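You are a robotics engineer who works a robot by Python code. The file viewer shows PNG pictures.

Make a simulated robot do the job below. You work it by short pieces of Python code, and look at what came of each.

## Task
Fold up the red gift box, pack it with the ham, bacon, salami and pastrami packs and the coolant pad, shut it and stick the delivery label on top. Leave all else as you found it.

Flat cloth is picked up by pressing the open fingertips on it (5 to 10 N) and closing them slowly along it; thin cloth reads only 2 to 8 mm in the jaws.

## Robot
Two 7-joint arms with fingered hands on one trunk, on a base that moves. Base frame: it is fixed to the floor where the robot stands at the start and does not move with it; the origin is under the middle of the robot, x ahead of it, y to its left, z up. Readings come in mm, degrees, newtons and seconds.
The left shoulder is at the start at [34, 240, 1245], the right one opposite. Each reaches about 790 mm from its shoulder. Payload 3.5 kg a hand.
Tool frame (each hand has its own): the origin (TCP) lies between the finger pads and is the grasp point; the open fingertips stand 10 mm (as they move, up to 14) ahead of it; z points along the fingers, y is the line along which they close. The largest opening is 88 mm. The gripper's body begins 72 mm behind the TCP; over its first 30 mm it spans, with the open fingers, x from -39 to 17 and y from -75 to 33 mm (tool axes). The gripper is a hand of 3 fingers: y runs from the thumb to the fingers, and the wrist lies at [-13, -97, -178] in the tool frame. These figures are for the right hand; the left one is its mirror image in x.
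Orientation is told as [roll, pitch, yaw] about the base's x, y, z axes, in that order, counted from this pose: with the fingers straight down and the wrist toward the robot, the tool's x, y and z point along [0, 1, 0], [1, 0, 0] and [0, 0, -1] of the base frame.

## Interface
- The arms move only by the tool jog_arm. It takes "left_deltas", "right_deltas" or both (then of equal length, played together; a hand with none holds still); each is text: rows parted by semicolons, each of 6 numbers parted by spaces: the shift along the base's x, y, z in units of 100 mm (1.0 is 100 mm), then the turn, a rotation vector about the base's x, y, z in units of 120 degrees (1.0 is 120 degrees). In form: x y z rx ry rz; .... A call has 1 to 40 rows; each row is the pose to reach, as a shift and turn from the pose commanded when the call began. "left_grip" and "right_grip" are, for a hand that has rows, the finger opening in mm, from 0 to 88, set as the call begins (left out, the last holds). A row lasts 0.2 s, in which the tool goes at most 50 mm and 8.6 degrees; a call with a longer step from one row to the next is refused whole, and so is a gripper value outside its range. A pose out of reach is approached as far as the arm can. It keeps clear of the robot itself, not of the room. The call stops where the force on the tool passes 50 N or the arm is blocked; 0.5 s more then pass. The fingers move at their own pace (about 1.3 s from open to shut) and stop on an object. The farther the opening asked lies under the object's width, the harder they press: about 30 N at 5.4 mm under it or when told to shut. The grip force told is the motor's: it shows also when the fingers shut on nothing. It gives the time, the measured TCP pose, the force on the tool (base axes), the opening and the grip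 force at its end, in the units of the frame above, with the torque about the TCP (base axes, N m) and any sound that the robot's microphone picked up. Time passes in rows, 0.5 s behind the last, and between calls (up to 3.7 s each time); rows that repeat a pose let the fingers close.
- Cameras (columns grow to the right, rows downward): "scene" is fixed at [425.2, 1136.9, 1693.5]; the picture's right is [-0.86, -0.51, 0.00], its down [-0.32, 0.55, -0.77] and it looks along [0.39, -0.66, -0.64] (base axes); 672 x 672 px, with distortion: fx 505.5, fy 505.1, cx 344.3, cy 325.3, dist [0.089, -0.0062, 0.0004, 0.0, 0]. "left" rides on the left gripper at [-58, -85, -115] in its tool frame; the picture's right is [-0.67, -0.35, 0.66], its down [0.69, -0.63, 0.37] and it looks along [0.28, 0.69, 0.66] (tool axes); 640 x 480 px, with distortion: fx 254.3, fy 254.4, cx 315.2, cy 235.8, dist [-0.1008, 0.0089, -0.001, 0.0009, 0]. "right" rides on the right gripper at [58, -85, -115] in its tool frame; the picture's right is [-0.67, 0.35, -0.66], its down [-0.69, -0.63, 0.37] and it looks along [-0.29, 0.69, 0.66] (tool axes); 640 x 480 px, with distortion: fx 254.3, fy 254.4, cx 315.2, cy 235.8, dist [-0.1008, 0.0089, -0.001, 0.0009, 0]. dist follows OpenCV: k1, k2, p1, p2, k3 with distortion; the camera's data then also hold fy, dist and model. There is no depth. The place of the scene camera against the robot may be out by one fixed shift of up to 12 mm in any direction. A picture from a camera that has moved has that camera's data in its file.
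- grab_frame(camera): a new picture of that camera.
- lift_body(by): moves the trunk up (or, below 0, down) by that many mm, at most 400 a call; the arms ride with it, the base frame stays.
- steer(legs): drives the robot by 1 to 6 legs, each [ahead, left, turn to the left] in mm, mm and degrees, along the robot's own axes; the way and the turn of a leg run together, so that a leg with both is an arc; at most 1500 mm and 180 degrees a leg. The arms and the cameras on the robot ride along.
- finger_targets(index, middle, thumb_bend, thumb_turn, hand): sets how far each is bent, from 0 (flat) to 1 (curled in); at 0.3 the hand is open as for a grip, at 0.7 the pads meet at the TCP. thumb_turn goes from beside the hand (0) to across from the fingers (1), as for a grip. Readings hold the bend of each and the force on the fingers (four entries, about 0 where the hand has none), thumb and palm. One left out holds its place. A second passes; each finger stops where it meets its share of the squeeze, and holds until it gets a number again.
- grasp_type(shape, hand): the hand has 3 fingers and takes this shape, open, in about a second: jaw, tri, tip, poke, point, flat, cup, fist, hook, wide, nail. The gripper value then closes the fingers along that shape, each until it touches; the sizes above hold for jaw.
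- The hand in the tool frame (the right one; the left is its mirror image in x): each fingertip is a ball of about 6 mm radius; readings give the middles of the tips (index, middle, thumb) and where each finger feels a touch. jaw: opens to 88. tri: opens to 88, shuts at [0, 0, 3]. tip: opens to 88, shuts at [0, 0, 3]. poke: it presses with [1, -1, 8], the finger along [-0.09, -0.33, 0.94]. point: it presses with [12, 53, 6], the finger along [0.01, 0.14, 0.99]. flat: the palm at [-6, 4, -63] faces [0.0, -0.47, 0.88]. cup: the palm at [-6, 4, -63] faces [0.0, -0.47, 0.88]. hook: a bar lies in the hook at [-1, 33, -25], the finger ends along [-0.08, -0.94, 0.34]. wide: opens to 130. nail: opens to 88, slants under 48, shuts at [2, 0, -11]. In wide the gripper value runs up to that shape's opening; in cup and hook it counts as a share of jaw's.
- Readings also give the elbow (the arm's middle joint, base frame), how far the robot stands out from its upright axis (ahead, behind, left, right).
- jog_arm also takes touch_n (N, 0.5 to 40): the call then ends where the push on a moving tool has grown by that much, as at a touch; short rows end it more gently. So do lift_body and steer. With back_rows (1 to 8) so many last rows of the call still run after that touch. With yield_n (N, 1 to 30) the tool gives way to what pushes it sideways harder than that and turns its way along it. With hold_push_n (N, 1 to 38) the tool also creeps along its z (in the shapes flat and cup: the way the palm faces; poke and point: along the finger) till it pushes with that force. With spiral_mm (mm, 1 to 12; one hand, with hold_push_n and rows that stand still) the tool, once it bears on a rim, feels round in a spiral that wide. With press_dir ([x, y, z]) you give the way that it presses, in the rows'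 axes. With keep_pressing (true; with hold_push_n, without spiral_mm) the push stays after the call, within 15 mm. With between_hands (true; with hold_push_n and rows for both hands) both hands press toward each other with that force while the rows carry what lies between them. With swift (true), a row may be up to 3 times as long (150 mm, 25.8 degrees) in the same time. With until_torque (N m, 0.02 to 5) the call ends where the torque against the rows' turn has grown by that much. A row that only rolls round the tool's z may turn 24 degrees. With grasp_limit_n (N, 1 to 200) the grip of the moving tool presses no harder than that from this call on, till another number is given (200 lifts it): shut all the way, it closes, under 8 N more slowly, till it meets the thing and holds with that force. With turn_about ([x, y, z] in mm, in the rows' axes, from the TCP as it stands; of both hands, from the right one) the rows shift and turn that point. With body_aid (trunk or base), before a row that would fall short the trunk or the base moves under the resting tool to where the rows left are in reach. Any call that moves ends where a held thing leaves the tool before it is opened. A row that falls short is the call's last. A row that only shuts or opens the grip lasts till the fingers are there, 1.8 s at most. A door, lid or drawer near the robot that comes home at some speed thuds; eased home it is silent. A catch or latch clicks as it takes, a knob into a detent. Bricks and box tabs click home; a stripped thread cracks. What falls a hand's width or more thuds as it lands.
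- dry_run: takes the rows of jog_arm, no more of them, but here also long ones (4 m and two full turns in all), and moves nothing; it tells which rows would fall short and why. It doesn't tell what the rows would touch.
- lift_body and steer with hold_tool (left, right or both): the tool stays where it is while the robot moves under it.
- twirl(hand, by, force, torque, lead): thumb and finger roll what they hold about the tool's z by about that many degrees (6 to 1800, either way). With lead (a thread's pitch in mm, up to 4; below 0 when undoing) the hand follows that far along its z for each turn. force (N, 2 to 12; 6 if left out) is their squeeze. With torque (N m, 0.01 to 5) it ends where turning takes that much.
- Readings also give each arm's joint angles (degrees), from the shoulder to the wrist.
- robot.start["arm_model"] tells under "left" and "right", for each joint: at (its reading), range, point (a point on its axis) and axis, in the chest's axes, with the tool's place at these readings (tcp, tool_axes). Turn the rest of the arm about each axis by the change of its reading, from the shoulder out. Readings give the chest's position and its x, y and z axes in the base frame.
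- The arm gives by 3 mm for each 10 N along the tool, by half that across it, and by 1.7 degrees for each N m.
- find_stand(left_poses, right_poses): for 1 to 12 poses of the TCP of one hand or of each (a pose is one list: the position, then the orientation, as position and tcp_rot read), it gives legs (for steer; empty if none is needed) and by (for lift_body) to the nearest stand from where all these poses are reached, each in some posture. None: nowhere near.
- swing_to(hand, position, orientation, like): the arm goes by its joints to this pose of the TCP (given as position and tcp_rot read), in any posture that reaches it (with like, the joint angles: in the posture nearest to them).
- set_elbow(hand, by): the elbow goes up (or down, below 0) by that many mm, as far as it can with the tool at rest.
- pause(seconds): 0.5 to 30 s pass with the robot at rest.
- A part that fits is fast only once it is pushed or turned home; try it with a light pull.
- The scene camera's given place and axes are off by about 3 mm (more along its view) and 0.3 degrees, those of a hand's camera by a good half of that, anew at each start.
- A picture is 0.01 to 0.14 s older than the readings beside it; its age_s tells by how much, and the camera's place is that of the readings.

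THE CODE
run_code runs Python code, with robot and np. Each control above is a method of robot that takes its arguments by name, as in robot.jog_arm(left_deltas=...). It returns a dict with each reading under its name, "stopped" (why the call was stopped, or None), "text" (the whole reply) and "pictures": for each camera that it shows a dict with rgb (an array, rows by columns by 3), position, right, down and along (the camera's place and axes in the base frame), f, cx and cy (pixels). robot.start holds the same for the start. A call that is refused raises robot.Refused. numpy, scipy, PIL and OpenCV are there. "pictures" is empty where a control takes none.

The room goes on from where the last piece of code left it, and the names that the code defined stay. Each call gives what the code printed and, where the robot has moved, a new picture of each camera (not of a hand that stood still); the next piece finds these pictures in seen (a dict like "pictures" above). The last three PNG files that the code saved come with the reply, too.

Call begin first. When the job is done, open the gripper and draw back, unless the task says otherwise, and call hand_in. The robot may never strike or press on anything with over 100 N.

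Request:
begin()

```text
The code runs in /workdir/runs/start0.
t: 0.0
left_position: [459.1, 249.9, 1018.0]
left_tcp_rot: [0.0, 0.1, 0.0]
left_contact_force: [0.0, 0.3, 0.2]
left_wrist_torque: [-0.03, -0.01, -0.02]
left_width: 87.4
left_grip_force: 0.1
left_shape: jaw
left_bend: [0.3, 0.3, 0.3, 0.97]
left_finger forces: [0.0, 0.1, 0.0, 0.0, 0.1, 0.0]
left_fingertips: [[-5.4, 48.9, 2.4], [9.0, 50.1, 3.1], [0.1, -49.5, 0.9]]
left_joint angles: [26.3, 3.1, 11.5, 123.2, 56.3, -139.9, 51.2]
left_elbow: [175.4, 247.5, 979.9]
right_position: [422.8, -199.0, 1008.3]
right_tcp_rot: [0.0, 0.1, 0.0]
right_contact_force: [0.7, 0.2, -0.8]
right_wrist_torque: [0.01, 0.0, 0.01]
right_width: 87.6
right_grip_force: 0.2
right_shape: jaw
right_bend: [0.3, 0.3, 0.3, 0.97]
right_finger forces: [0.1, 0.0, 0.0, 0.1, 0.0, 0.0]
right_fingertips: [[4.7, 48.7, 1.8], [-9.2, 50.1, 3.1], [0.1, -49.6, 0.6]]
right_joint angles: [20.4, -6.7, 4.0, 130.6, 46.3, -140.9, 50.9]
right_elbow: [141.0, -197.5, 964.8]
trunk travel left (down, up): [-320.0, 135.0]
robot x, y, heading: [-2.4, -2.2, -0.0]
stands out: [523.0, 230.0, 321.0, 304.0]
chest position: [-12.4, 0.4, 1246.0]
chest axes: [[0.9987, 0.0, -0.0517], [0.0, 1.0, -0.0002], [0.0517, 0.0002, 0.9987]]
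at 0 s; pictures: scene, right, left
```

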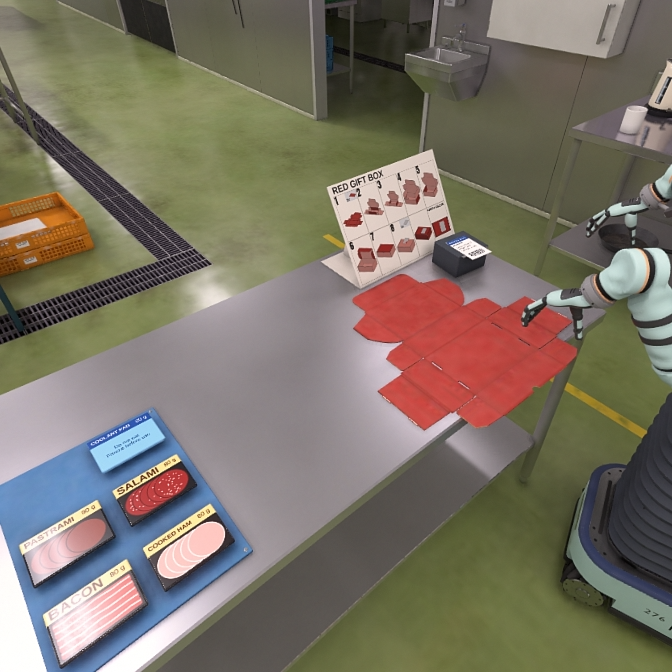

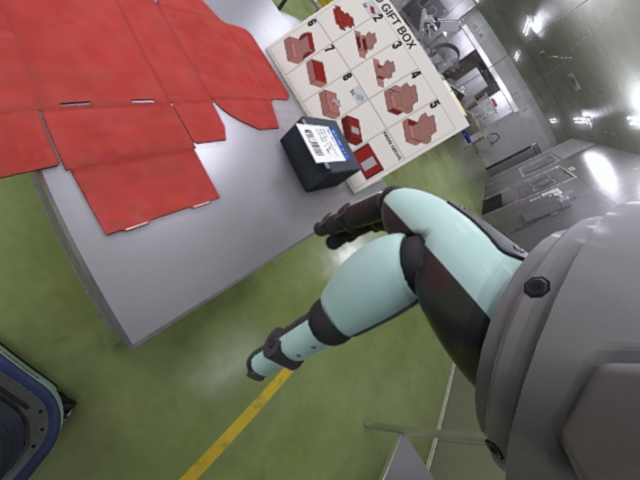

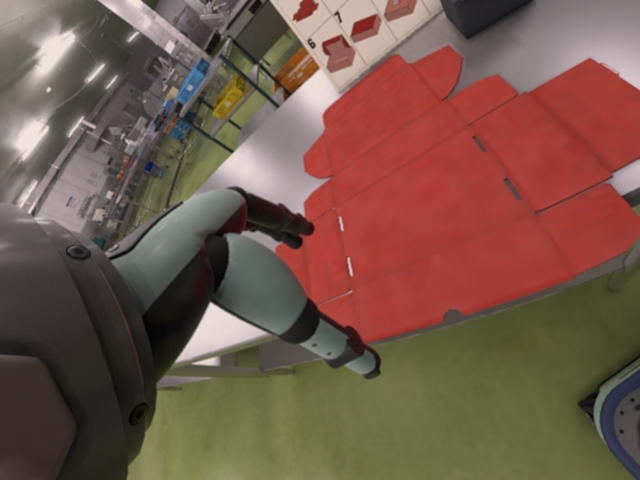

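```python
import numpy as np, cv2
from PIL import Image
print(robot.start.keys())
P=robot.start['pictures']
for k,v in P.items():
    print(k,{a:(b if a!='rgb' else b.shape) for a,b in v.items()})
def crop(pic,x0,y0,x1,y1,s,name):
    im=pic['rgb'] if isinstance(pic,dict) else pic
    c=im[y0:y1,x0:x1]
    c=cv2.resize(c,None,fx=s,fy=s,interpolation=cv2.INTER_CUBIC)
    Image.fromarray(c).save(name)
crop(P['scene'],310,140,510,300,5,'a.png')
crop(P['scene'],340,260,600,440,4,'b.png')
crop(P['right'],250,0,480,200,4,'c.png')
print(robot.start['arm_model'])
```

```text
dict_keys(['stopped', 'text', 't', 'left_position', 'left_tcp_rot', 'left_contact_force', 'left_wrist_torque', 'left_width', 'left_grip_force', 'left_shape', 'left_bend', 'left_finger forces', 'left_fingertips', 'left_joint angles', 'left_elbow', 'right_position', 'right_tcp_rot', 'right_contact_force', 'right_wrist_torque', 'right_width', 'right_grip_force', 'right_shape', 'right_bend', 'right_finger forces', 'right_fingertips', 'right_joint angles', 'right_elbow', 'trunk travel left (down, up)', 'robot x, y, heading', 'stands out', 'chest position', 'chest axes', 'pictures', 'arm_model'])
scene {'position': array([ 425.2, 1136.9, 1693.5]), 'right': array([-0.8626, -0.5058,  0.    ]), 'down': array([-0.3237,  0.552 , -0.7684]), 'along': array([ 0.3887, -0.6629, -0.6399]), 'f': 505.5, 'cx': 344.3, 'cy': 325.3, 'fy': 505.1, 'dist': array([ 0.089 , -0.0062,  0.0004,  0.    ,  0.    ]), 'model': 'radial', 'age_s': 0.072, 'rgb': (672, 672, 3)}
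right {'position': array([ 337.5, -141.8, 1123.5]), 'right': array([ 0.348 , -0.6702,  0.6555]), 'down': array([-0.6303, -0.6848, -0.3657]), 'along': array([ 0.694 , -0.2859, -0.6608]), 'f': 254.3, 'cx': 315.2, 'cy': 235.8, 'fy': 254.4, 'dist': array([-0.1008,  0.0089, -0.001 ,  0.0009,  0.    ]), 'model': 'radial', 'age_s': 0.03, 'rgb': (480, 640, 3)}
left {'position': array([ 373.8,  192.5, 1134.7]), 'right': array([-0.3495, -0.6701, -0.6548]), 'down': array([-0.6302,  0.6853, -0.3648]), 'along': array([ 0.6933,  0.2851, -0.6619]), 'f': 254.3, 'cx': 315.2, 'cy': 235.8, 'fy': 254.4, 'dist': array([-0.1008,  0.0089, -0.001 ,  0.0009,  0.    ]), 'model': 'radial', 'age_s': 0.017, 'rgb': (480, 640, 3)}
{'left': {'at': [26.32, 3.06, 11.46, 123.19, 56.3, -139.91, 51.2], 'range': [[-66.0, 170.0], [-23.0, 147.0], [-147.0, 147.0], [2.0, 144.0], [-164.0, 164.0], [-164.0, 164.0], [-172.0, 172.0]], 'point': [[37.6, 172.7, 1.1], [46.4, 239.5, 3.2], [85.4, 241.6, -78.3], [202.4, 248.7, -255.9], [274.3, 254.3, -192.6], [374.6, 262.9, -26.3], [410.0, 262.9, -68.5]], 'axis': [[0.0006, -0.9553, -0.2957], [0.8955, -0.1311, 0.4253], [-0.4317, -0.0239, 0.9017], [0.0719, -0.9974, 0.008], [-0.5161, -0.0441, -0.8554], [-0.8385, -0.5426, -0.0508], [-0.6428, -0.0002, 0.766]], 'slides': [False, False, False, False, False, False, False], 'tcp': [480.7, 250.3, -198.8], 'tool_axes': [[0.0, 1.0, 0.0002], [0.9986, 0.0, 0.0524], [0.0524, 0.0002, -0.9986]]}, 'right': {'at': [20.44, -6.74, 4.02, 130.62, 46.27, -140.94, 50.9], 'range': [[-66.0, 170.0], [-23.0, 147.0], [-147.0, 147.0], [2.0, 144.0], [-164.0, 164.0], [-164.0, 164.0], [-172.0, 172.0]], 'point': [[37.6, -173.3, 1.1], [44.6, -240.3, 2.3], [73.6, -228.2, -82.4], [168.5, -198.8, -270.6], [239.7, -200.9, -206.3], [338.4, -212.9, -39.3], [373.7,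 -212.9, -81.4]], 'axis': [[-0.0005, -0.9554, 0.2953], [-0.9364, -0.1031, -0.3355], [0.321, 0.1346, -0.9375], [0.0759, -0.9903, -0.1162], [0.5075, -0.0619, 0.8594], [0.8363, -0.5461, 0.0488], [0.6429, 0.0002, -0.766]], 'slides': [False, False, False, False, False, False, False], 'tcp': [444.4, -200.2, -211.8], 'tool_axes': [[-0.0001, 1.0, 0.0003], [0.9986, 0.0, 0.0525], [0.0525, 0.0003, -0.9986]]}}
at 0 s; pictures: a.png, b.png, c.png
```

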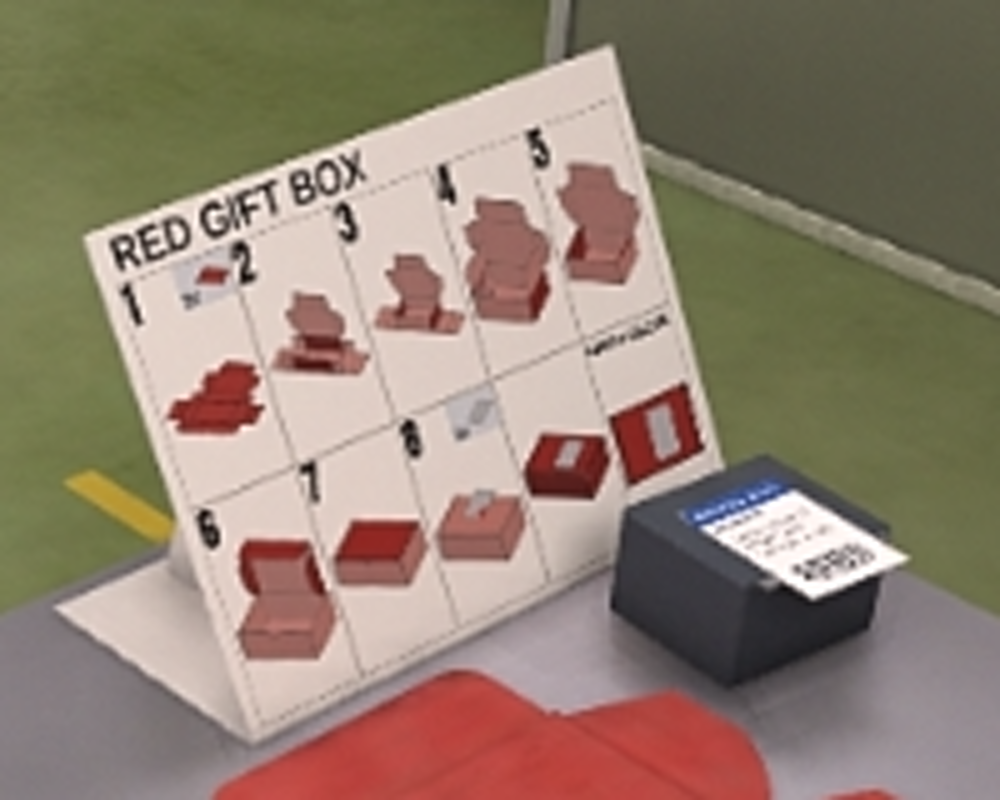

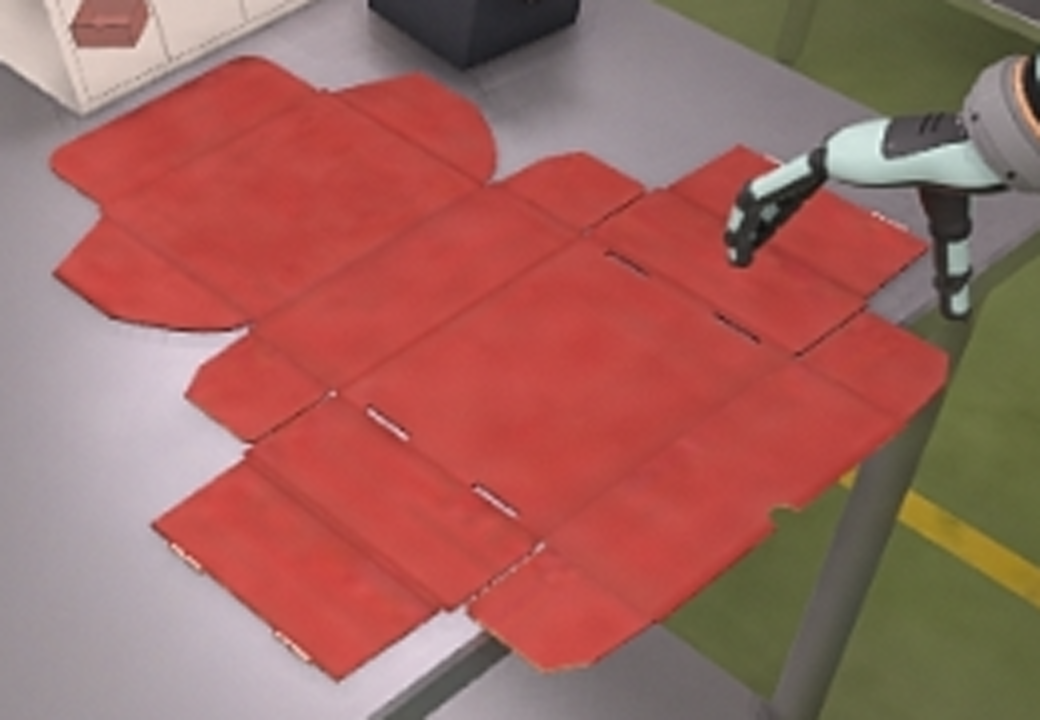

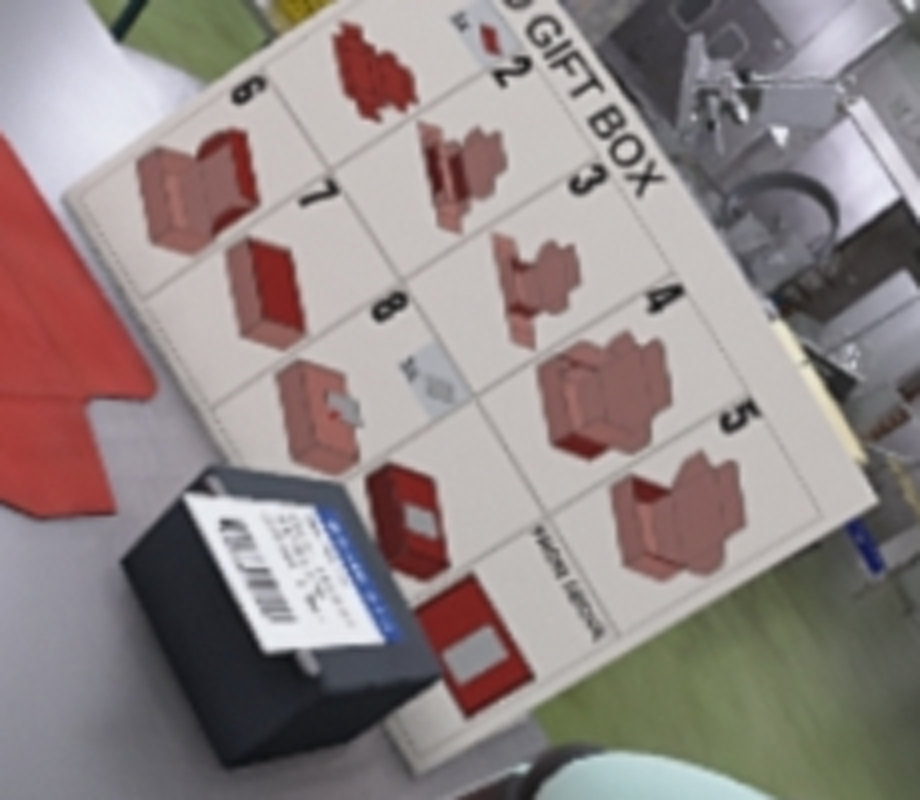

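```python
from scipy.spatial.transform import Rotation as Rot
import time
def K_(p): return np.array([[p['f'],0,p['cx']],[0,p.get('fy',p['f']),p['cy']],[0,0,1.]])
def Rc(p):
    R=np.array([p['right'],p['down'],p['along']],float)
    u,s,vt=np.linalg.svd(R); return u@vt
def ray(p,uv):
    n=cv2.undistortPointsIter(np.array([[uv]],float),K_(p),np.array(p['dist'],float),None,None,(cv2.TERM_CRITERIA_COUNT|cv2.TERM_CRITERIA_EPS,100,1e-9))[0,0]
    d=Rc(p).T@np.array([n[0],n[1],1.]); return np.array(p['position'],float),d/np.linalg.norm(d)
def proj(p,X):
    X=np.atleast_2d(np.array(X,float))
    Xc=(X-np.array(p['position']))@Rc(p).T
    uv,_=cv2.projectPoints(Xc,np.zeros(3),np.zeros(3),K_(p),np.array(p['dist'],float))
    return uv[:,0,:]
def onz(p,uv,z):
    o,d=ray(p,uv); return o+d*(z-o[2])/d[2]
def onplane(p,uv,p0,n):
    o,d=ray(p,uv); n=np.array(n,float); return o+d*((np.array(p0)-o)@n)/(d@n)
def tri(*obs):
    A=np.zeros((3,3));b=np.zeros(3);rs=[]
    for p,uv in obs:
        o,d=ray(p,uv);M=np.eye(3)-np.outer(d,d);A+=M;b+=M@o;rs.append((o,M))
    X=np.linalg.solve(A,b)
    return X,[round(float(np.linalg.norm(M@(X-o))),1) for o,M in rs]
def gcrop(pic,x0,y0,x1,y1,s,name,step=20):
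    im=pic['rgb'] if isinstance(pic,dict) else pic
    c=cv2.resize(im[y0:y1,x0:x1],None,fx=s,fy=s,interpolation=cv2.INTER_CUBIC).copy()
    for x in range((x0//step+1)*step,x1,step):
        X=int((x-x0+0.5)*s); cv2.line(c,(X,0),(X,8),(255,255,0),1); cv2.putText(c,str(x),(X-12,20),0,0.4,(255,255,0),1)
    for y in range((y0//step+1)*step,y1,step):
        Y=int((y-y0+0.5)*s); cv2.line(c,(0,Y),(8,Y),(255,255,0),1); cv2.putText(c,str(y),(10,Y+4),0,0.4,(255,255,0),1)
    for x in range((x0//step+1)*step,x1,step):
        for y in range((y0//step+1)*step,y1,step):
            cv2.circle(c,(int((x-x0+0.5)*s),int((y-y0+0.5)*s)),1,(0,255,255),-1)
    Image.fromarray(c).save(name)
np.set_printoptions(precision=1,suppress=True,linewidth=160)
gcrop(P['left'],260,30,640,360,3,'a.png')
gcrop(P['right'],0,0,320,260,3,'b.png')
```

```text
at 0 s; pictures: a.png, b.png
```

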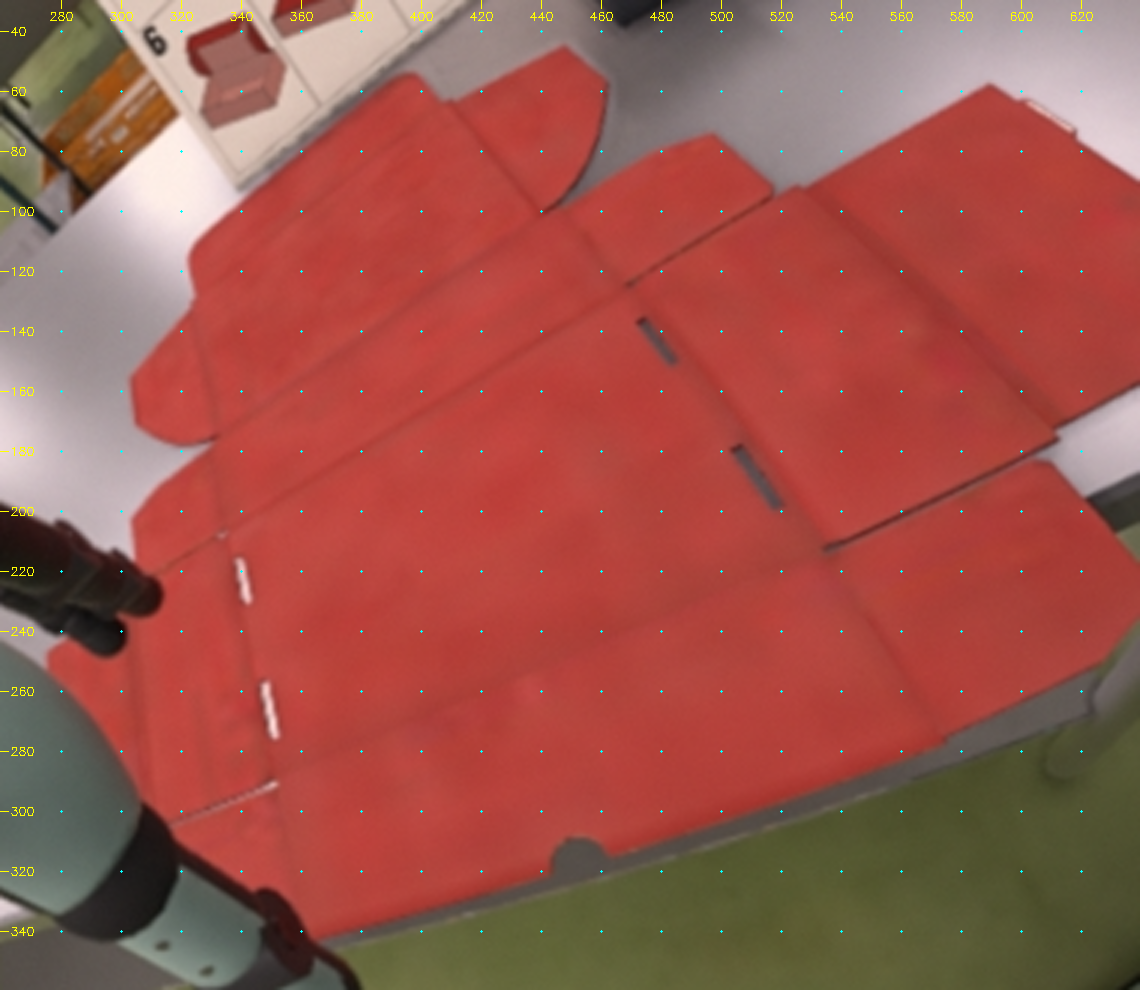

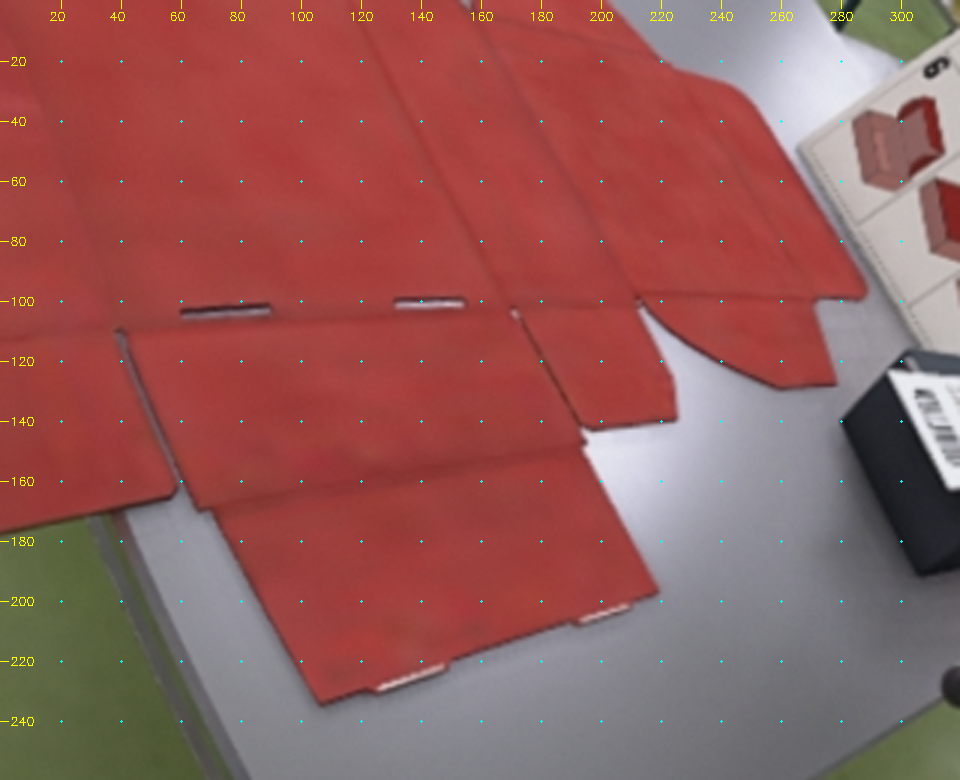

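```python
S,L,R=P['scene'],P['left'],P['right']
def sb(x,y): return (340+(x+.5)/4-.5,260+(y+.5)/4-.5)
pts={
'base FR':[(L,(535,213)),(R,(39.5,110)),(S,sb(795,356))],
'base BR':[(L,(468.5,125)),(R,(171,103)),(S,sb(585,232))],
'base FL':[(L,(351.5,291)),(S,sb(543,545))],
'base BL':[(L,(334.5,208)),(S,sb(333,394))],
'Rinner B':[(L,(589.5,58)),(R,(219,197)),(S,sb(740,146))],
'Rinner F':[(R,(106.5,234.5)),(S,sb(927,245))],
'lid BR':[(L,(440.5,100)),(R,(212.5,100)),(S,sb(486,186))],
}
for k,o in pts.items():
    print(k,*tri(*o), tri(*o[:2])[0])
```

```text
base FR [480.   86.3 830.9] [5.6, 4.8, 7.8] [479.9  89.5 822.5]
base BR [630.9  33.2 829.9] [5.3, 5.0, 8.5] [633.1  35.6 822.1]
base FL [561.3 314.2 833.1] [4.6, 4.6] [561.3 314.2 833.1]
base BL [712.1 262.6 832.9] [5.7, 5.7] [712.1 262.6 832.9]
Rinner B [ 569.2 -115.   829.5] [5.1, 4.7, 8.7] [ 569.9 -114.3  822.3]
Rinner F [433.9 -69.5 834. ] [5.8, 5.8] [433.9 -69.5 834. ]
lid BR [707.8  14.5 828.1] [4.4, 5.4, 7.2] [711.9  16.4 820.7]
at 0 s; pictures: none, as the robot has not moved
```

```python
def topdown(p,z,xr,yr,s=2.0,name=None,grid=50):
    # image: up = +x, left = +y
    xs=np.arange(xr[1],xr[0],-1/s); ys=np.arange(yr[1],yr[0],-1/s)
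    X,Y=np.meshgrid(xs,ys,indexing='ij')
    W=np.stack([X,Y,np.full_like(X,z)],-1).reshape(-1,3)
    Xc=(W-np.array(p['position']))@Rc(p).T
    zz=Xc[:,2]; ok=zz>1
    x=Xc[:,0]/np.where(ok,zz,1); y=Xc[:,1]/np.where(ok,zz,1)
    k1,k2,p1,p2,k3=p['dist']; r2=x*x+y*y; ok&=r2<4
    f=1+k1*r2+k2*r2*r2
    u=(x*f+2*p1*x*y+p2*(r2+2*x*x))*p['f']+p['cx']; v=(y*f+p1*(r2+2*y*y)+2*p2*x*y)*p.get('fy',p['f'])+p['cy']
    u[~ok]=-10; v[~ok]=-10
    im=cv2.remap(p['rgb'],u.reshape(X.shape).astype(np.float32),v.reshape(X.shape).astype(np.float32),cv2.INTER_CUBIC).copy()
    if grid:
        for gx in range(int(np.ceil(xr[0]/grid))*grid,int(xr[1]),grid):
            r=int((xr[1]-gx)*s); cv2.putText(im,str(gx),(2,r+4),0,0.4,(255,255,0),1)
            for gy in range(int(np.ceil(yr[0]/grid))*grid,int(yr[1]),grid):
                c=int((yr[1]-gy)*s); cv2.drawMarker(im,(c,r),(0,255,255),cv2.MARKER_CROSS,5,1)
        for gy in range(int(np.ceil(yr[0]/grid))*grid,int(yr[1]),grid):
            c=int((yr[1]-gy)*s); cv2.putText(im,str(gy),(c-12,12),0,0.4,(255,255,0),1)
    if name: Image.fromarray(im).save(name)
    return im
# scene camera shift estimate
from scipy.optimize import least_squares
ref=[(tri(*o[:2])[0],o[2][1]) for k,o in pts.items() if len(o)==3]
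for k in ['base FL','base BL']: ref.append((onz(L,pts[k][0][1],822),pts[k][1][1]))
def res(d):
    p=dict(S);p['position']=S['position']+d
    return np.concatenate([proj(p,X)[0]-np.array(uv) for X,uv in ref]+[d*0.02])
r=least_squares(res,np.zeros(3));print(r.x,r.fun)
SSH=r.x
def sc(p):
    q=dict(p);q['position']=np.array(p['position'])+SSH;return q
topdown(sc(S),822,(250,1300),(-400,1300),0.8,'a.png',100)
topdown(L,822,(350,1000),(-200,520),1.5,'b.png')
topdown(R,822,(350,1000),(-300,420),1.5,'c.png');
```

```text
[-4.1 18.1 -3.4] [ 0.6  0.4 -0.2  0.5  0.2  0.4 -0.9 -0.3  0.4 -0.7 -0.2 -0.2 -0.1  0.4 -0.1]
at 0 s; pictures: a.png, b.png, c.png
```

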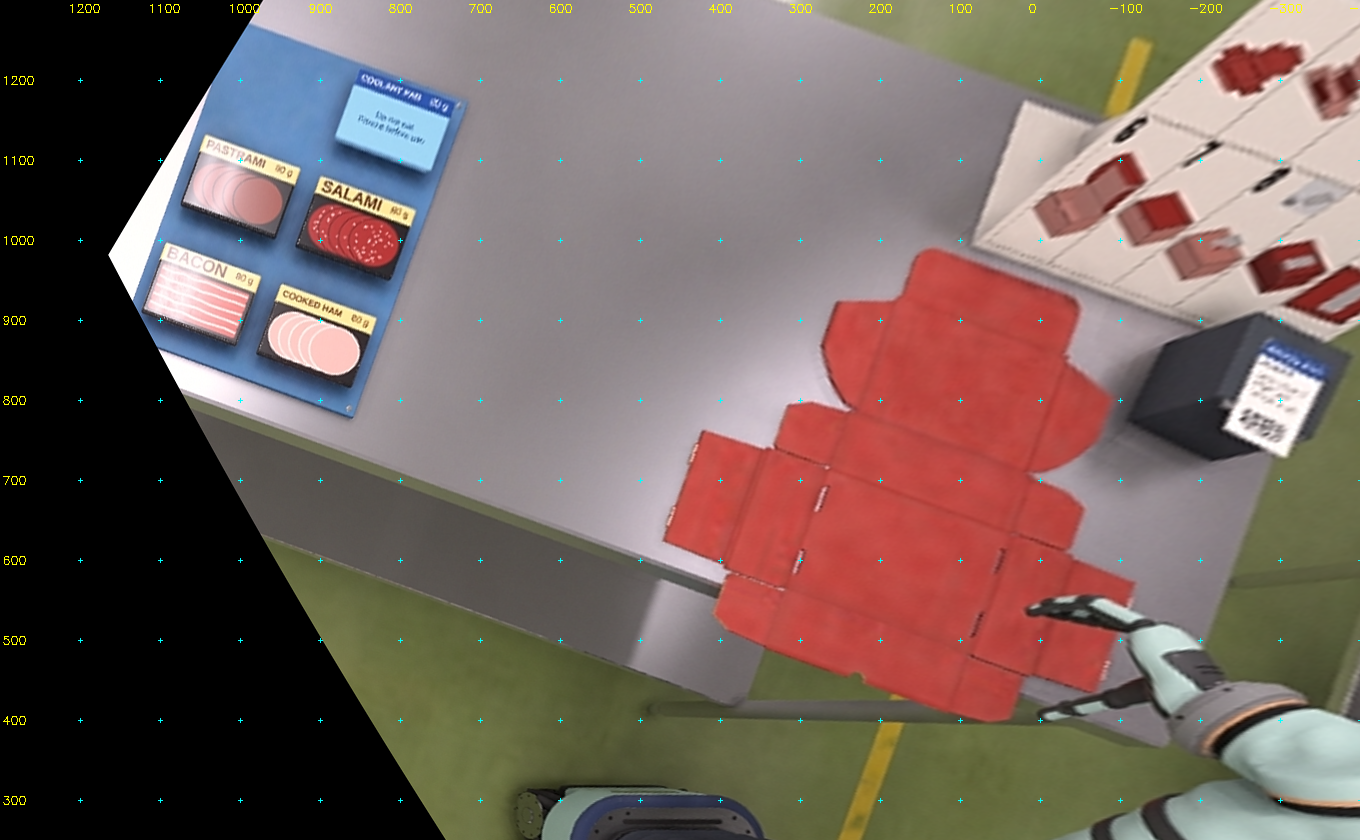

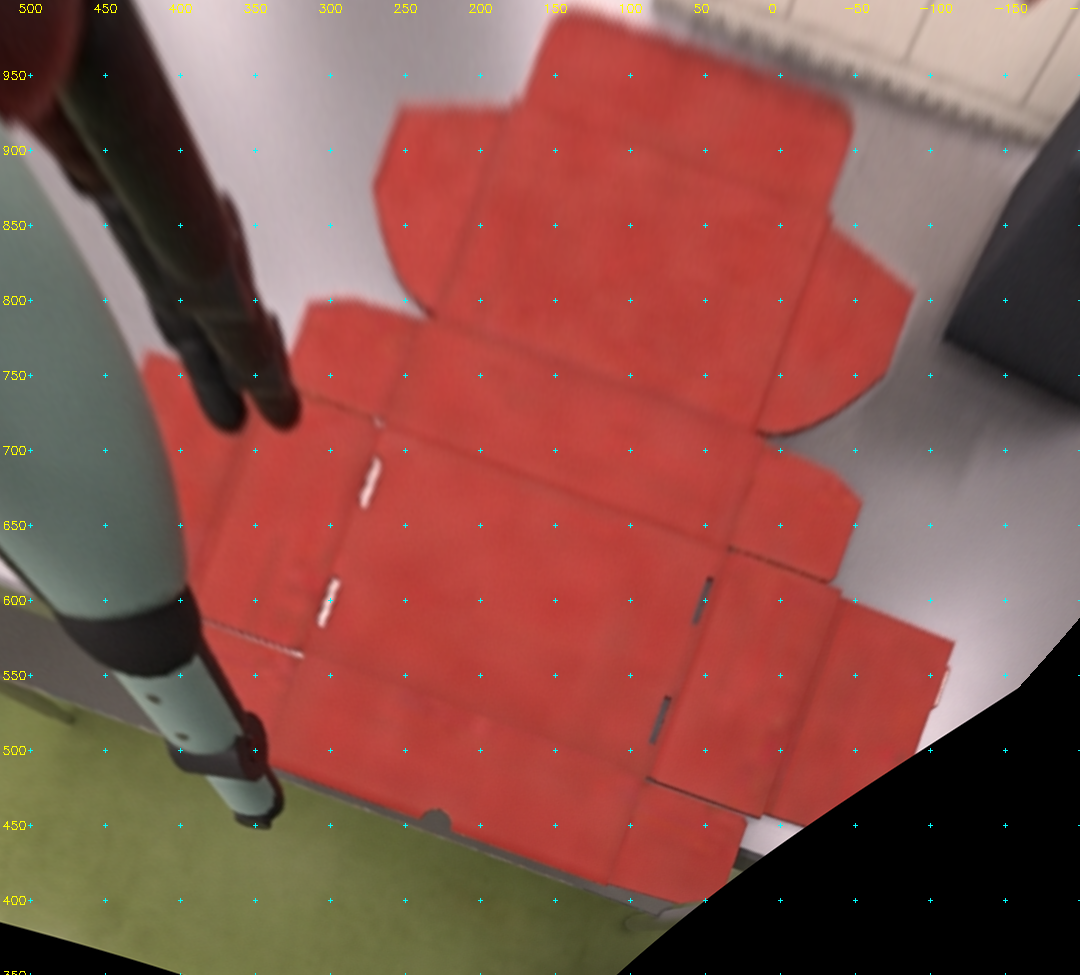

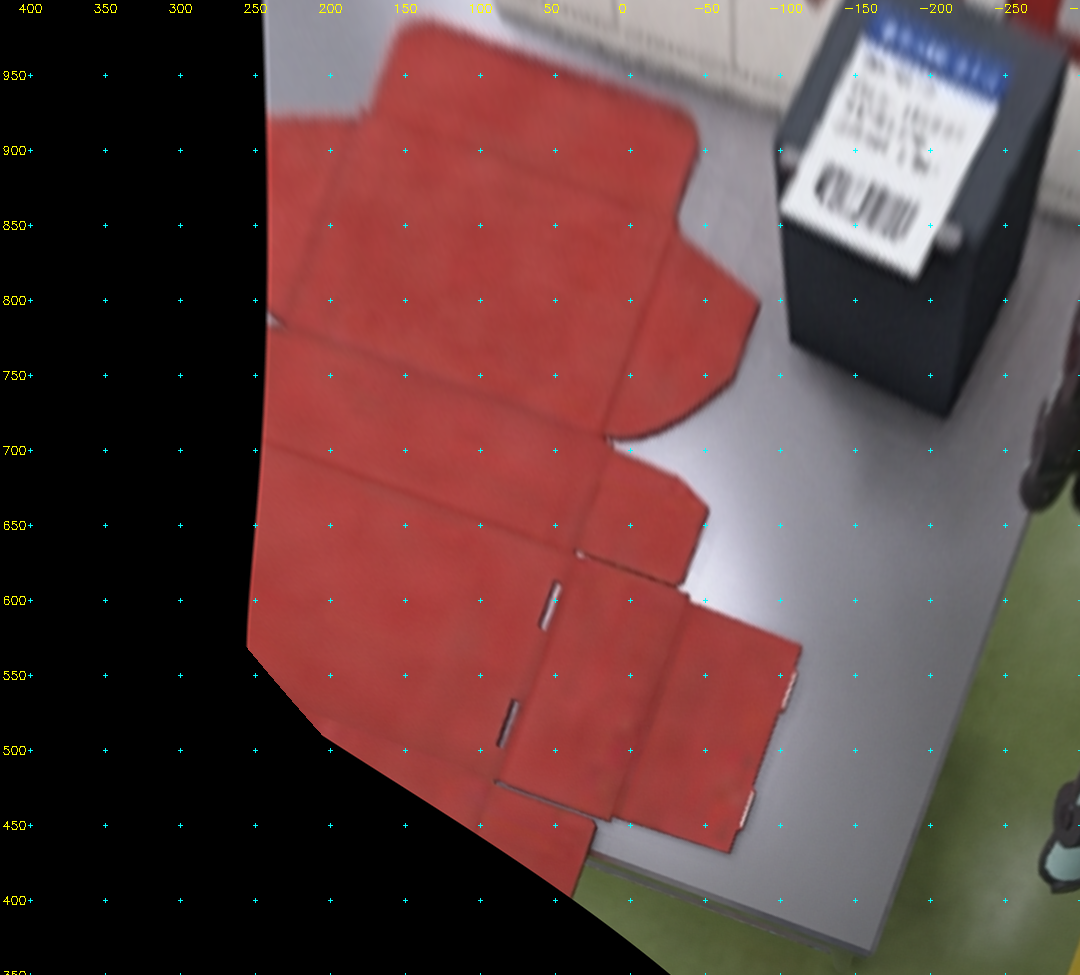

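```python
R0=np.array([[0,1,0],[1,0,0],[0,0,-1.]]).T
def rpy2R(r): return Rot.from_euler('xyz',r,degrees=True).as_matrix()@R0
def R2rpy(M): return Rot.from_matrix(M@R0.T).as_euler('xyz',degrees=True)
def RX(a): return Rot.from_euler('x',a,degrees=True).as_matrix()
def RY(a): return Rot.from_euler('y',a,degrees=True).as_matrix()
def RZ(a): return Rot.from_euler('z',a,degrees=True).as_matrix()
class St: pass
G=St(); G.last=robot.start; G.cmd={}
def meas(h,r=None):
    r=r or G.last
    return np.array(r[h+'_position'],float),rpy2R(r[h+'_tcp_rot'])
def sync(h=None):
    for k in ([h] if h else ['left','right']): G.cmd[k]=meas(k)
sync()
def interp(p0,M0,wps,step=40,astep=7.5):
    out=[]
    for p1,M1 in wps:
        rv=Rot.from_matrix(M1@M0.T).as_rotvec()
        n=max(1,int(np.ceil(np.linalg.norm(p1-p0)/step-1e-6)),int(np.ceil(np.degrees(np.linalg.norm(rv))/astep-1e-6)))
        for i in range(1,n+1):
            out.append((p0+(p1-p0)*i/n,Rot.from_rotvec(rv*i/n).as_matrix()@M0))
        p0,M0=p1,M1
    return out
def rows(h,poses):
    p0,M0=G.cmd[h]
    return '; '.join(' '.join('%.5f'%x for x in np.concatenate([(p-p0)/100,np.degrees(Rot.from_matrix(M@M0.T).as_rotvec())/120])) for p,M in poses)
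CAMT={'left':np.array([-58,-85,-115.]),'right':np.array([58,-85,-115.])}
CAMA={'left':np.array([0.28,0.69,0.66]),'right':np.array([-0.29,0.69,0.66])}
def lookpose(h,cpos,target,M0=None):
    M0=G.cmd[h][1] if M0 is None else M0
    a=M0@CAMA[h];a/=np.linalg.norm(a);b=np.array(target,float)-cpos;b/=np.linalg.norm(b)
    ax=np.cross(a,b);ang=np.arctan2(np.linalg.norm(ax),a@b)
    M=Rot.from_rotvec(ax/np.linalg.norm(ax)*ang).as_matrix()@M0
    return np.array(cpos,float)-M@CAMT[h],M
print('wheel',onz(sc(S),(575,600),0),onz(sc(S),(566,550),150),onz(sc(S),(597,467),250))
print('card',tri((sc(S),(310+612/5,140+45/5)),(R,(250+877/4,500/4))),tri((sc(S),(310+250/5,140+742/5)),(R,(250+65/4,195/4)),(L,(339,92))))
p,M=lookpose('right',np.array([700,-40,1090.]),[975,-85,930])
print(p,R2rpy(M))
ps=interp(*G.cmd['right'],[(np.array([450,-199,1100.]),G.cmd['right'][1]),(p,M)])
r=robot.dry_run(right_deltas=rows('right',ps));print(r['text'])
```

```text
wheel [163.4 187.2   0. ] [235. 140. 150.] [ 218.7 -130.3  250. ]
card (array([ 987.2, -357.4, 1086. ]), [0.8, 0.8]) (array([994.2,  85.6, 823.9]), [1.7, 0.8, 2.4])
[816.1 -76.9 995.2] [  2.  -13.    8.6]
right hand would fall short: row 12, 13 (row 12: the arm is stretched; short by 36.0 mm and 1.0 degrees; the last pose is in reach with the trunk moved by -200.0 mm; with body_aid the robot looks for a place from which the rows are in reach)
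right fingertips at the last pose, as now bent (base frame): [[861.0, -66.0, 1006.0], [865.0, -79.0, 1005.0], [766.0, -85.0, 984.0]]
at 0 s; pictures: scene
```

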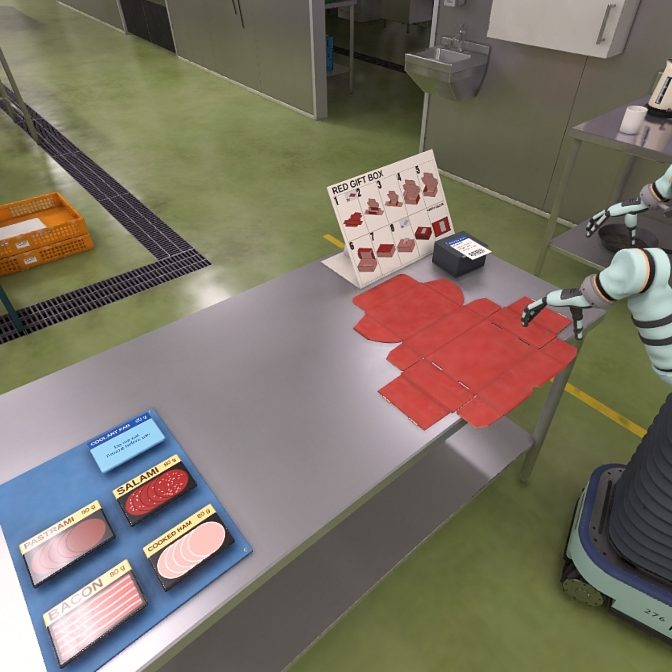

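```python
TH=-19.5
RT=RZ(TH); OT=np.array([598,177,822.])   # table frame T: u ahead, v left, w up; origin = blank's base centre
def T2B(p): return OT+RT@np.array(p,float)
def B2T(p): return RT.T@(np.array(p,float)-OT)
def show(r,hs=('left','right')):
    s='t=%.0f stopped=%s'%(r['t'],r['stopped'])
    for h in hs:
        if h+'_position' not in r: continue
        p,M=meas(h,r)
        s+='\n %s T%s rpyT%s F_T%s tq%s w=%.1f g=%.1f'%(h[0].upper(),B2T(p),R2rpy(RT.T@M),RT.T@np.array(r[h+'_contact_force']),np.array2string(RT.T@np.array(r[h+'_wrist_torque']),precision=2),r[h+'_width'],r[h+'_grip_force'])
    for ln in r['text'].split('\n'):
        if any(w in ln.lower() for w in ['sound','click','thud','short','heard','micro','touch','slid','left the']): s+='\n  | '+ln
    print(s)
def upd(r):
    d=dict(G.last); d.update(r); G.last=d; return r
def play(left=None,right=None,lg=None,rg=None,quiet=False,**kw):
    # left/right: lists of base-frame poses (rows)
    d={k:list(v) for k,v in (('left',left),('right',right)) if v}
    n=max(len(v) for v in d.values())
    for k in d: d[k]+= [d[k][-1]]*(n-len(d[k]))
    i=0
    while i<n:
        a={k+'_deltas':rows(k,v[i:i+40]) for k,v in d.items()}
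        if lg is not None and i==0: a['left_grip']=lg
        if rg is not None and i==0: a['right_grip']=rg
        r=upd(robot.jog_arm(**a,**kw))
        special=any(k in kw for k in('hold_push_n','yield_n'))
        for k,v in d.items():
            G.cmd[k]=v[min(i+39,n-1)]
            if r['stopped'] or special or np.linalg.norm(meas(k)[0]-G.cmd[k][0])>12: sync(k)
        if r['stopped']: break
        i+=40
    if not quiet: show(r,list(d))
    return r
def TP(p,rpy=(0,0,0)):
    M=rpy2R(rpy) if np.shape(rpy)==(3,) else np.array(rpy)
    return T2B(p),RT@M
def go(left=None,right=None,step=40,astep=7.5,hold=0,**kw):
    d={}
    for k,v in (('left',left),('right',right)):
        if v is None: continue
        if isinstance(v,tuple): v=[v]
        d[k]=interp(*G.cmd[k],v,step,astep); d[k]+=[d[k][-1]]*hold
    return play(**d,**kw)
def dry(left=None,right=None):
    a={}
    for k,v in (('left',left),('right',right)):
        if v is None: continue
        if isinstance(v,tuple): v=[v]
        a[k+'_deltas']=rows(k,v)
    r=robot.dry_run(**a);print('\n'.join(l for l in r['text'].split('\n') if 'fingertips' not in l and 'pictures' not in l));return r
def call(name,**kw):
    r=upd(getattr(robot,name)(**kw)); 
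    if name in('steer','lift_body','swing_to','set_elbow'): sync(kw.get('hand'))
    show(r,[kw['hand']] if 'hand' in kw else ('left','right')); return r
def grab(c):
    r=robot.grab_frame(camera=c); p=r['pictures'][c]
    return sc(p) if c=='scene' else p
r=call('steer',legs=[[0,0,TH],[60,100,0]]);print(r['text'])
print(B2T([*r['robot x, y, heading'][:2],0]))
```

```text
t=3 stopped=None
 L T[ 13.7 -13.6 197.2] rpyT[-0.1  0.1  0.1] F_T[ 0.5 -0.3 -0.2] tq[-0.02 -0.02  0.01] w=87.4 g=0.1
 R T[ -22.4 -465.5  187.1] rpyT[-0.1  0.1  0. ] F_T[ 0.6 -0.7  0.3] tq[-0.01  0.04 -0.02] w=87.7 g=0.0
t: 2.9
left_position: [606.4, 159.6, 1019.2]
left_tcp_rot: [-0.1, 0.1, -19.4]
left_contact_force: [0.4, -0.5, -0.2]
left_wrist_torque: [-0.03, -0.01, 0.01]
left_width: 87.4
left_grip_force: 0.1
left_shape: jaw
left_bend: [0.3, 0.3, 0.3, 0.97]
left_finger forces: [0.1, 0.0, 0.0, 0.0, 0.1, 0.0]
left_fingertips: [[-5.4, 48.9, 2.4], [9.0, 50.1, 3.1], [0.1, -49.5, 0.9]]
left_joint angles: [26.3, 3.0, 11.6, 123.3, 56.4, -140.2, 51.3]
left_elbow: [340.3, 249.3, 976.6]
right_position: [421.5, -254.3, 1009.1]
right_tcp_rot: [-0.1, 0.1, -19.5]
right_contact_force: [0.3, -0.9, 0.3]
right_wrist_torque: [0.0, 0.04, -0.02]
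right_width: 87.7
right_grip_force: 0.0
right_shape: jaw
right_bend: [0.3, 0.3, 0.3, 0.97]
right_finger forces: [0.1, 0.0, 0.0, 0.0, 0.0, 0.0]
right_fingertips: [[4.7, 48.7, 1.8], [-9.2, 50.1, 3.1], [0.1, -49.6, 0.6]]
right_joint angles: [20.5, -6.8, 4.1, 130.7, 46.3, -141.1, 50.9]
right_elbow: [155.2, -158.8, 967.1]
trunk travel left (down, up): [-320.0, 135.0]
robot x, y, heading: [90.0, 73.6, -19.6]
stands out: [523.0, 261.0, 322.0, 304.0]
chest position: [80.4, 79.4, 1245.1]
chest axes: [[0.9411, -0.3341, -0.0521], [0.3345, 0.9424, -0.0009], [0.0494, -0.0166, 0.9986]]
[-444.3 -267.  -822. ]
at 3 s; pictures: scene, right, left
```

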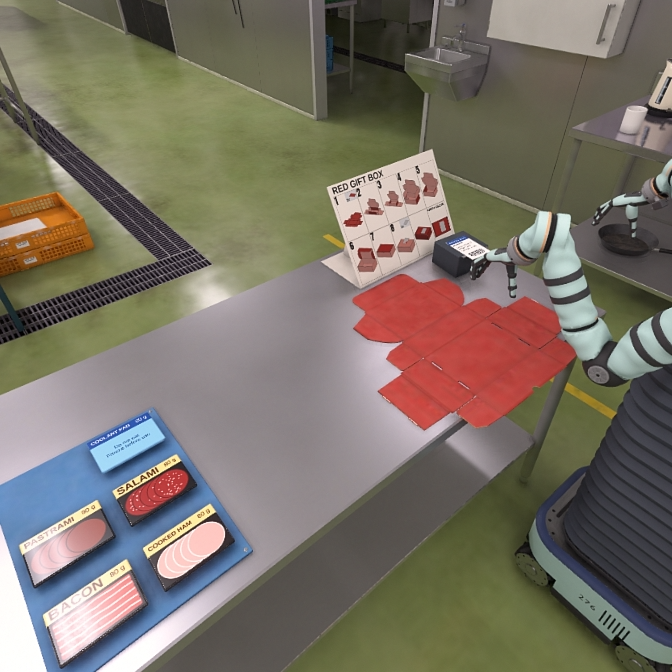

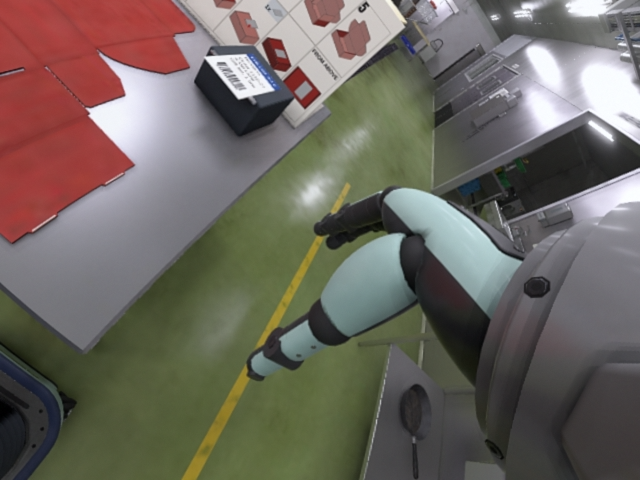

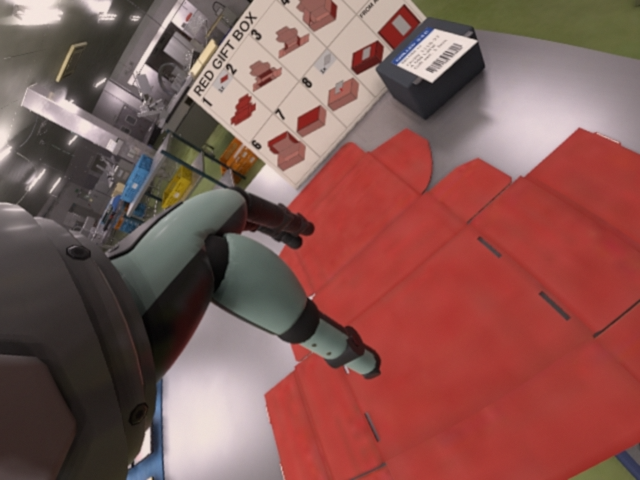

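```python
tgt=TP([320,-90,230],(0,-12,0))
dry(left=tgt)
r=go(left=[TP([100,-40,230]),tgt])
pl=grab('left')
Image.fromarray(cv2.resize(pl['rgb'],None,fx=2,fy=2,interpolation=cv2.INTER_CUBIC)).save('a.png')
```

```text
every row is in reach
t=6 stopped=None
 L T[321.9 -92.  229.6] rpyT[  0.1 -11.9  -0. ] F_T[-0.8  0.7  0.7] tq[ 0.02 -0.02 -0.02] w=87.5 g=0.0
at 6 s; pictures: scene, left, a.png
```

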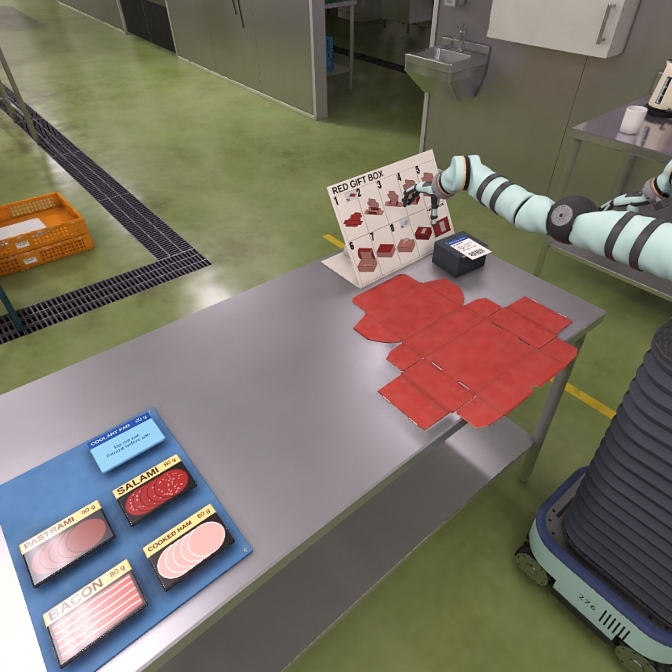

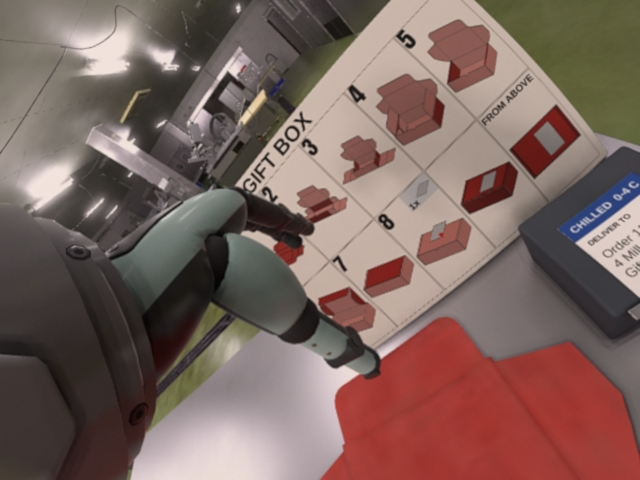

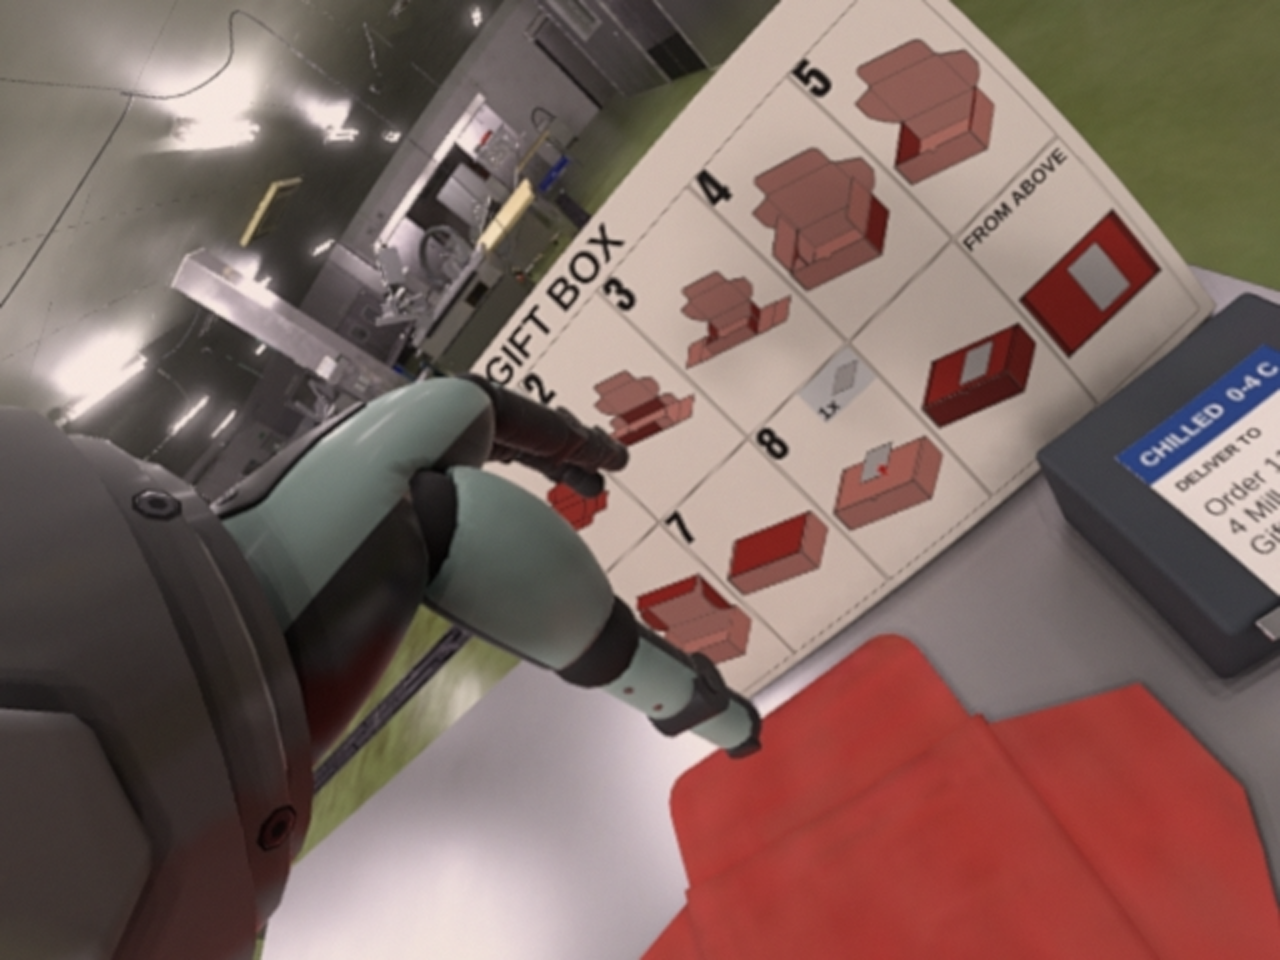

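```python
def planeview(p,O,ex,ey,xr,yr,s):
    xs=np.arange(xr[0],xr[1],1/s); ys=np.arange(yr[1],yr[0],-1/s)
    Y,X=np.meshgrid(ys,xs,indexing='ij')
    W=(np.array(O)+X[...,None]*np.array(ex)+Y[...,None]*np.array(ey)).reshape(-1,3)
    Xc=(W-np.array(p['position']))@Rc(p).T
    zz=Xc[:,2]; ok=zz>1
    x=Xc[:,0]/np.where(ok,zz,1); y=Xc[:,1]/np.where(ok,zz,1)
    k1,k2,p1,p2,k3=p['dist']; r2=x*x+y*y; ok&=r2<4
    f=1+k1*r2+k2*r2*r2
    u=(x*f+2*p1*x*y+p2*(r2+2*x*x))*p['f']+p['cx']; v=(y*f+p1*(r2+2*y*y)+2*p2*x*y)*p.get('fy',p['f'])+p['cy']
    u[~ok]=-10; v[~ok]=-10
    return cv2.remap(p['rgb'],u.reshape(X.shape).astype(np.float32),v.reshape(X.shape).astype(np.float32),cv2.INTER_CUBIC).copy()
ey=RT@np.array([141,0,264.]);ey/=np.linalg.norm(ey)
r=go(left=TP([310,60,250],(0,-12,0)))
pl2=grab('left')
a=planeview(pl,T2B([404,46,0]),RT@[0,-1,0],ey,(150,430),(0,300),3.5);Image.fromarray(a).save('a.png')
a=planeview(pl2,T2B([404,46,0]),RT@[0,-1,0],ey,(0,280),(0,300),3.5);Image.fromarray(a).save('b.png')
```

```text
t=7 stopped=None
 L T[312.   58.2 249.1] rpyT[  0.  -11.9  -0.1] F_T[-0.3  1.1 -1.3] tq[-0.02 -0.02 -0.01] w=87.5 g=0.0
at 7 s; pictures: scene, left, a.png, b.png
```

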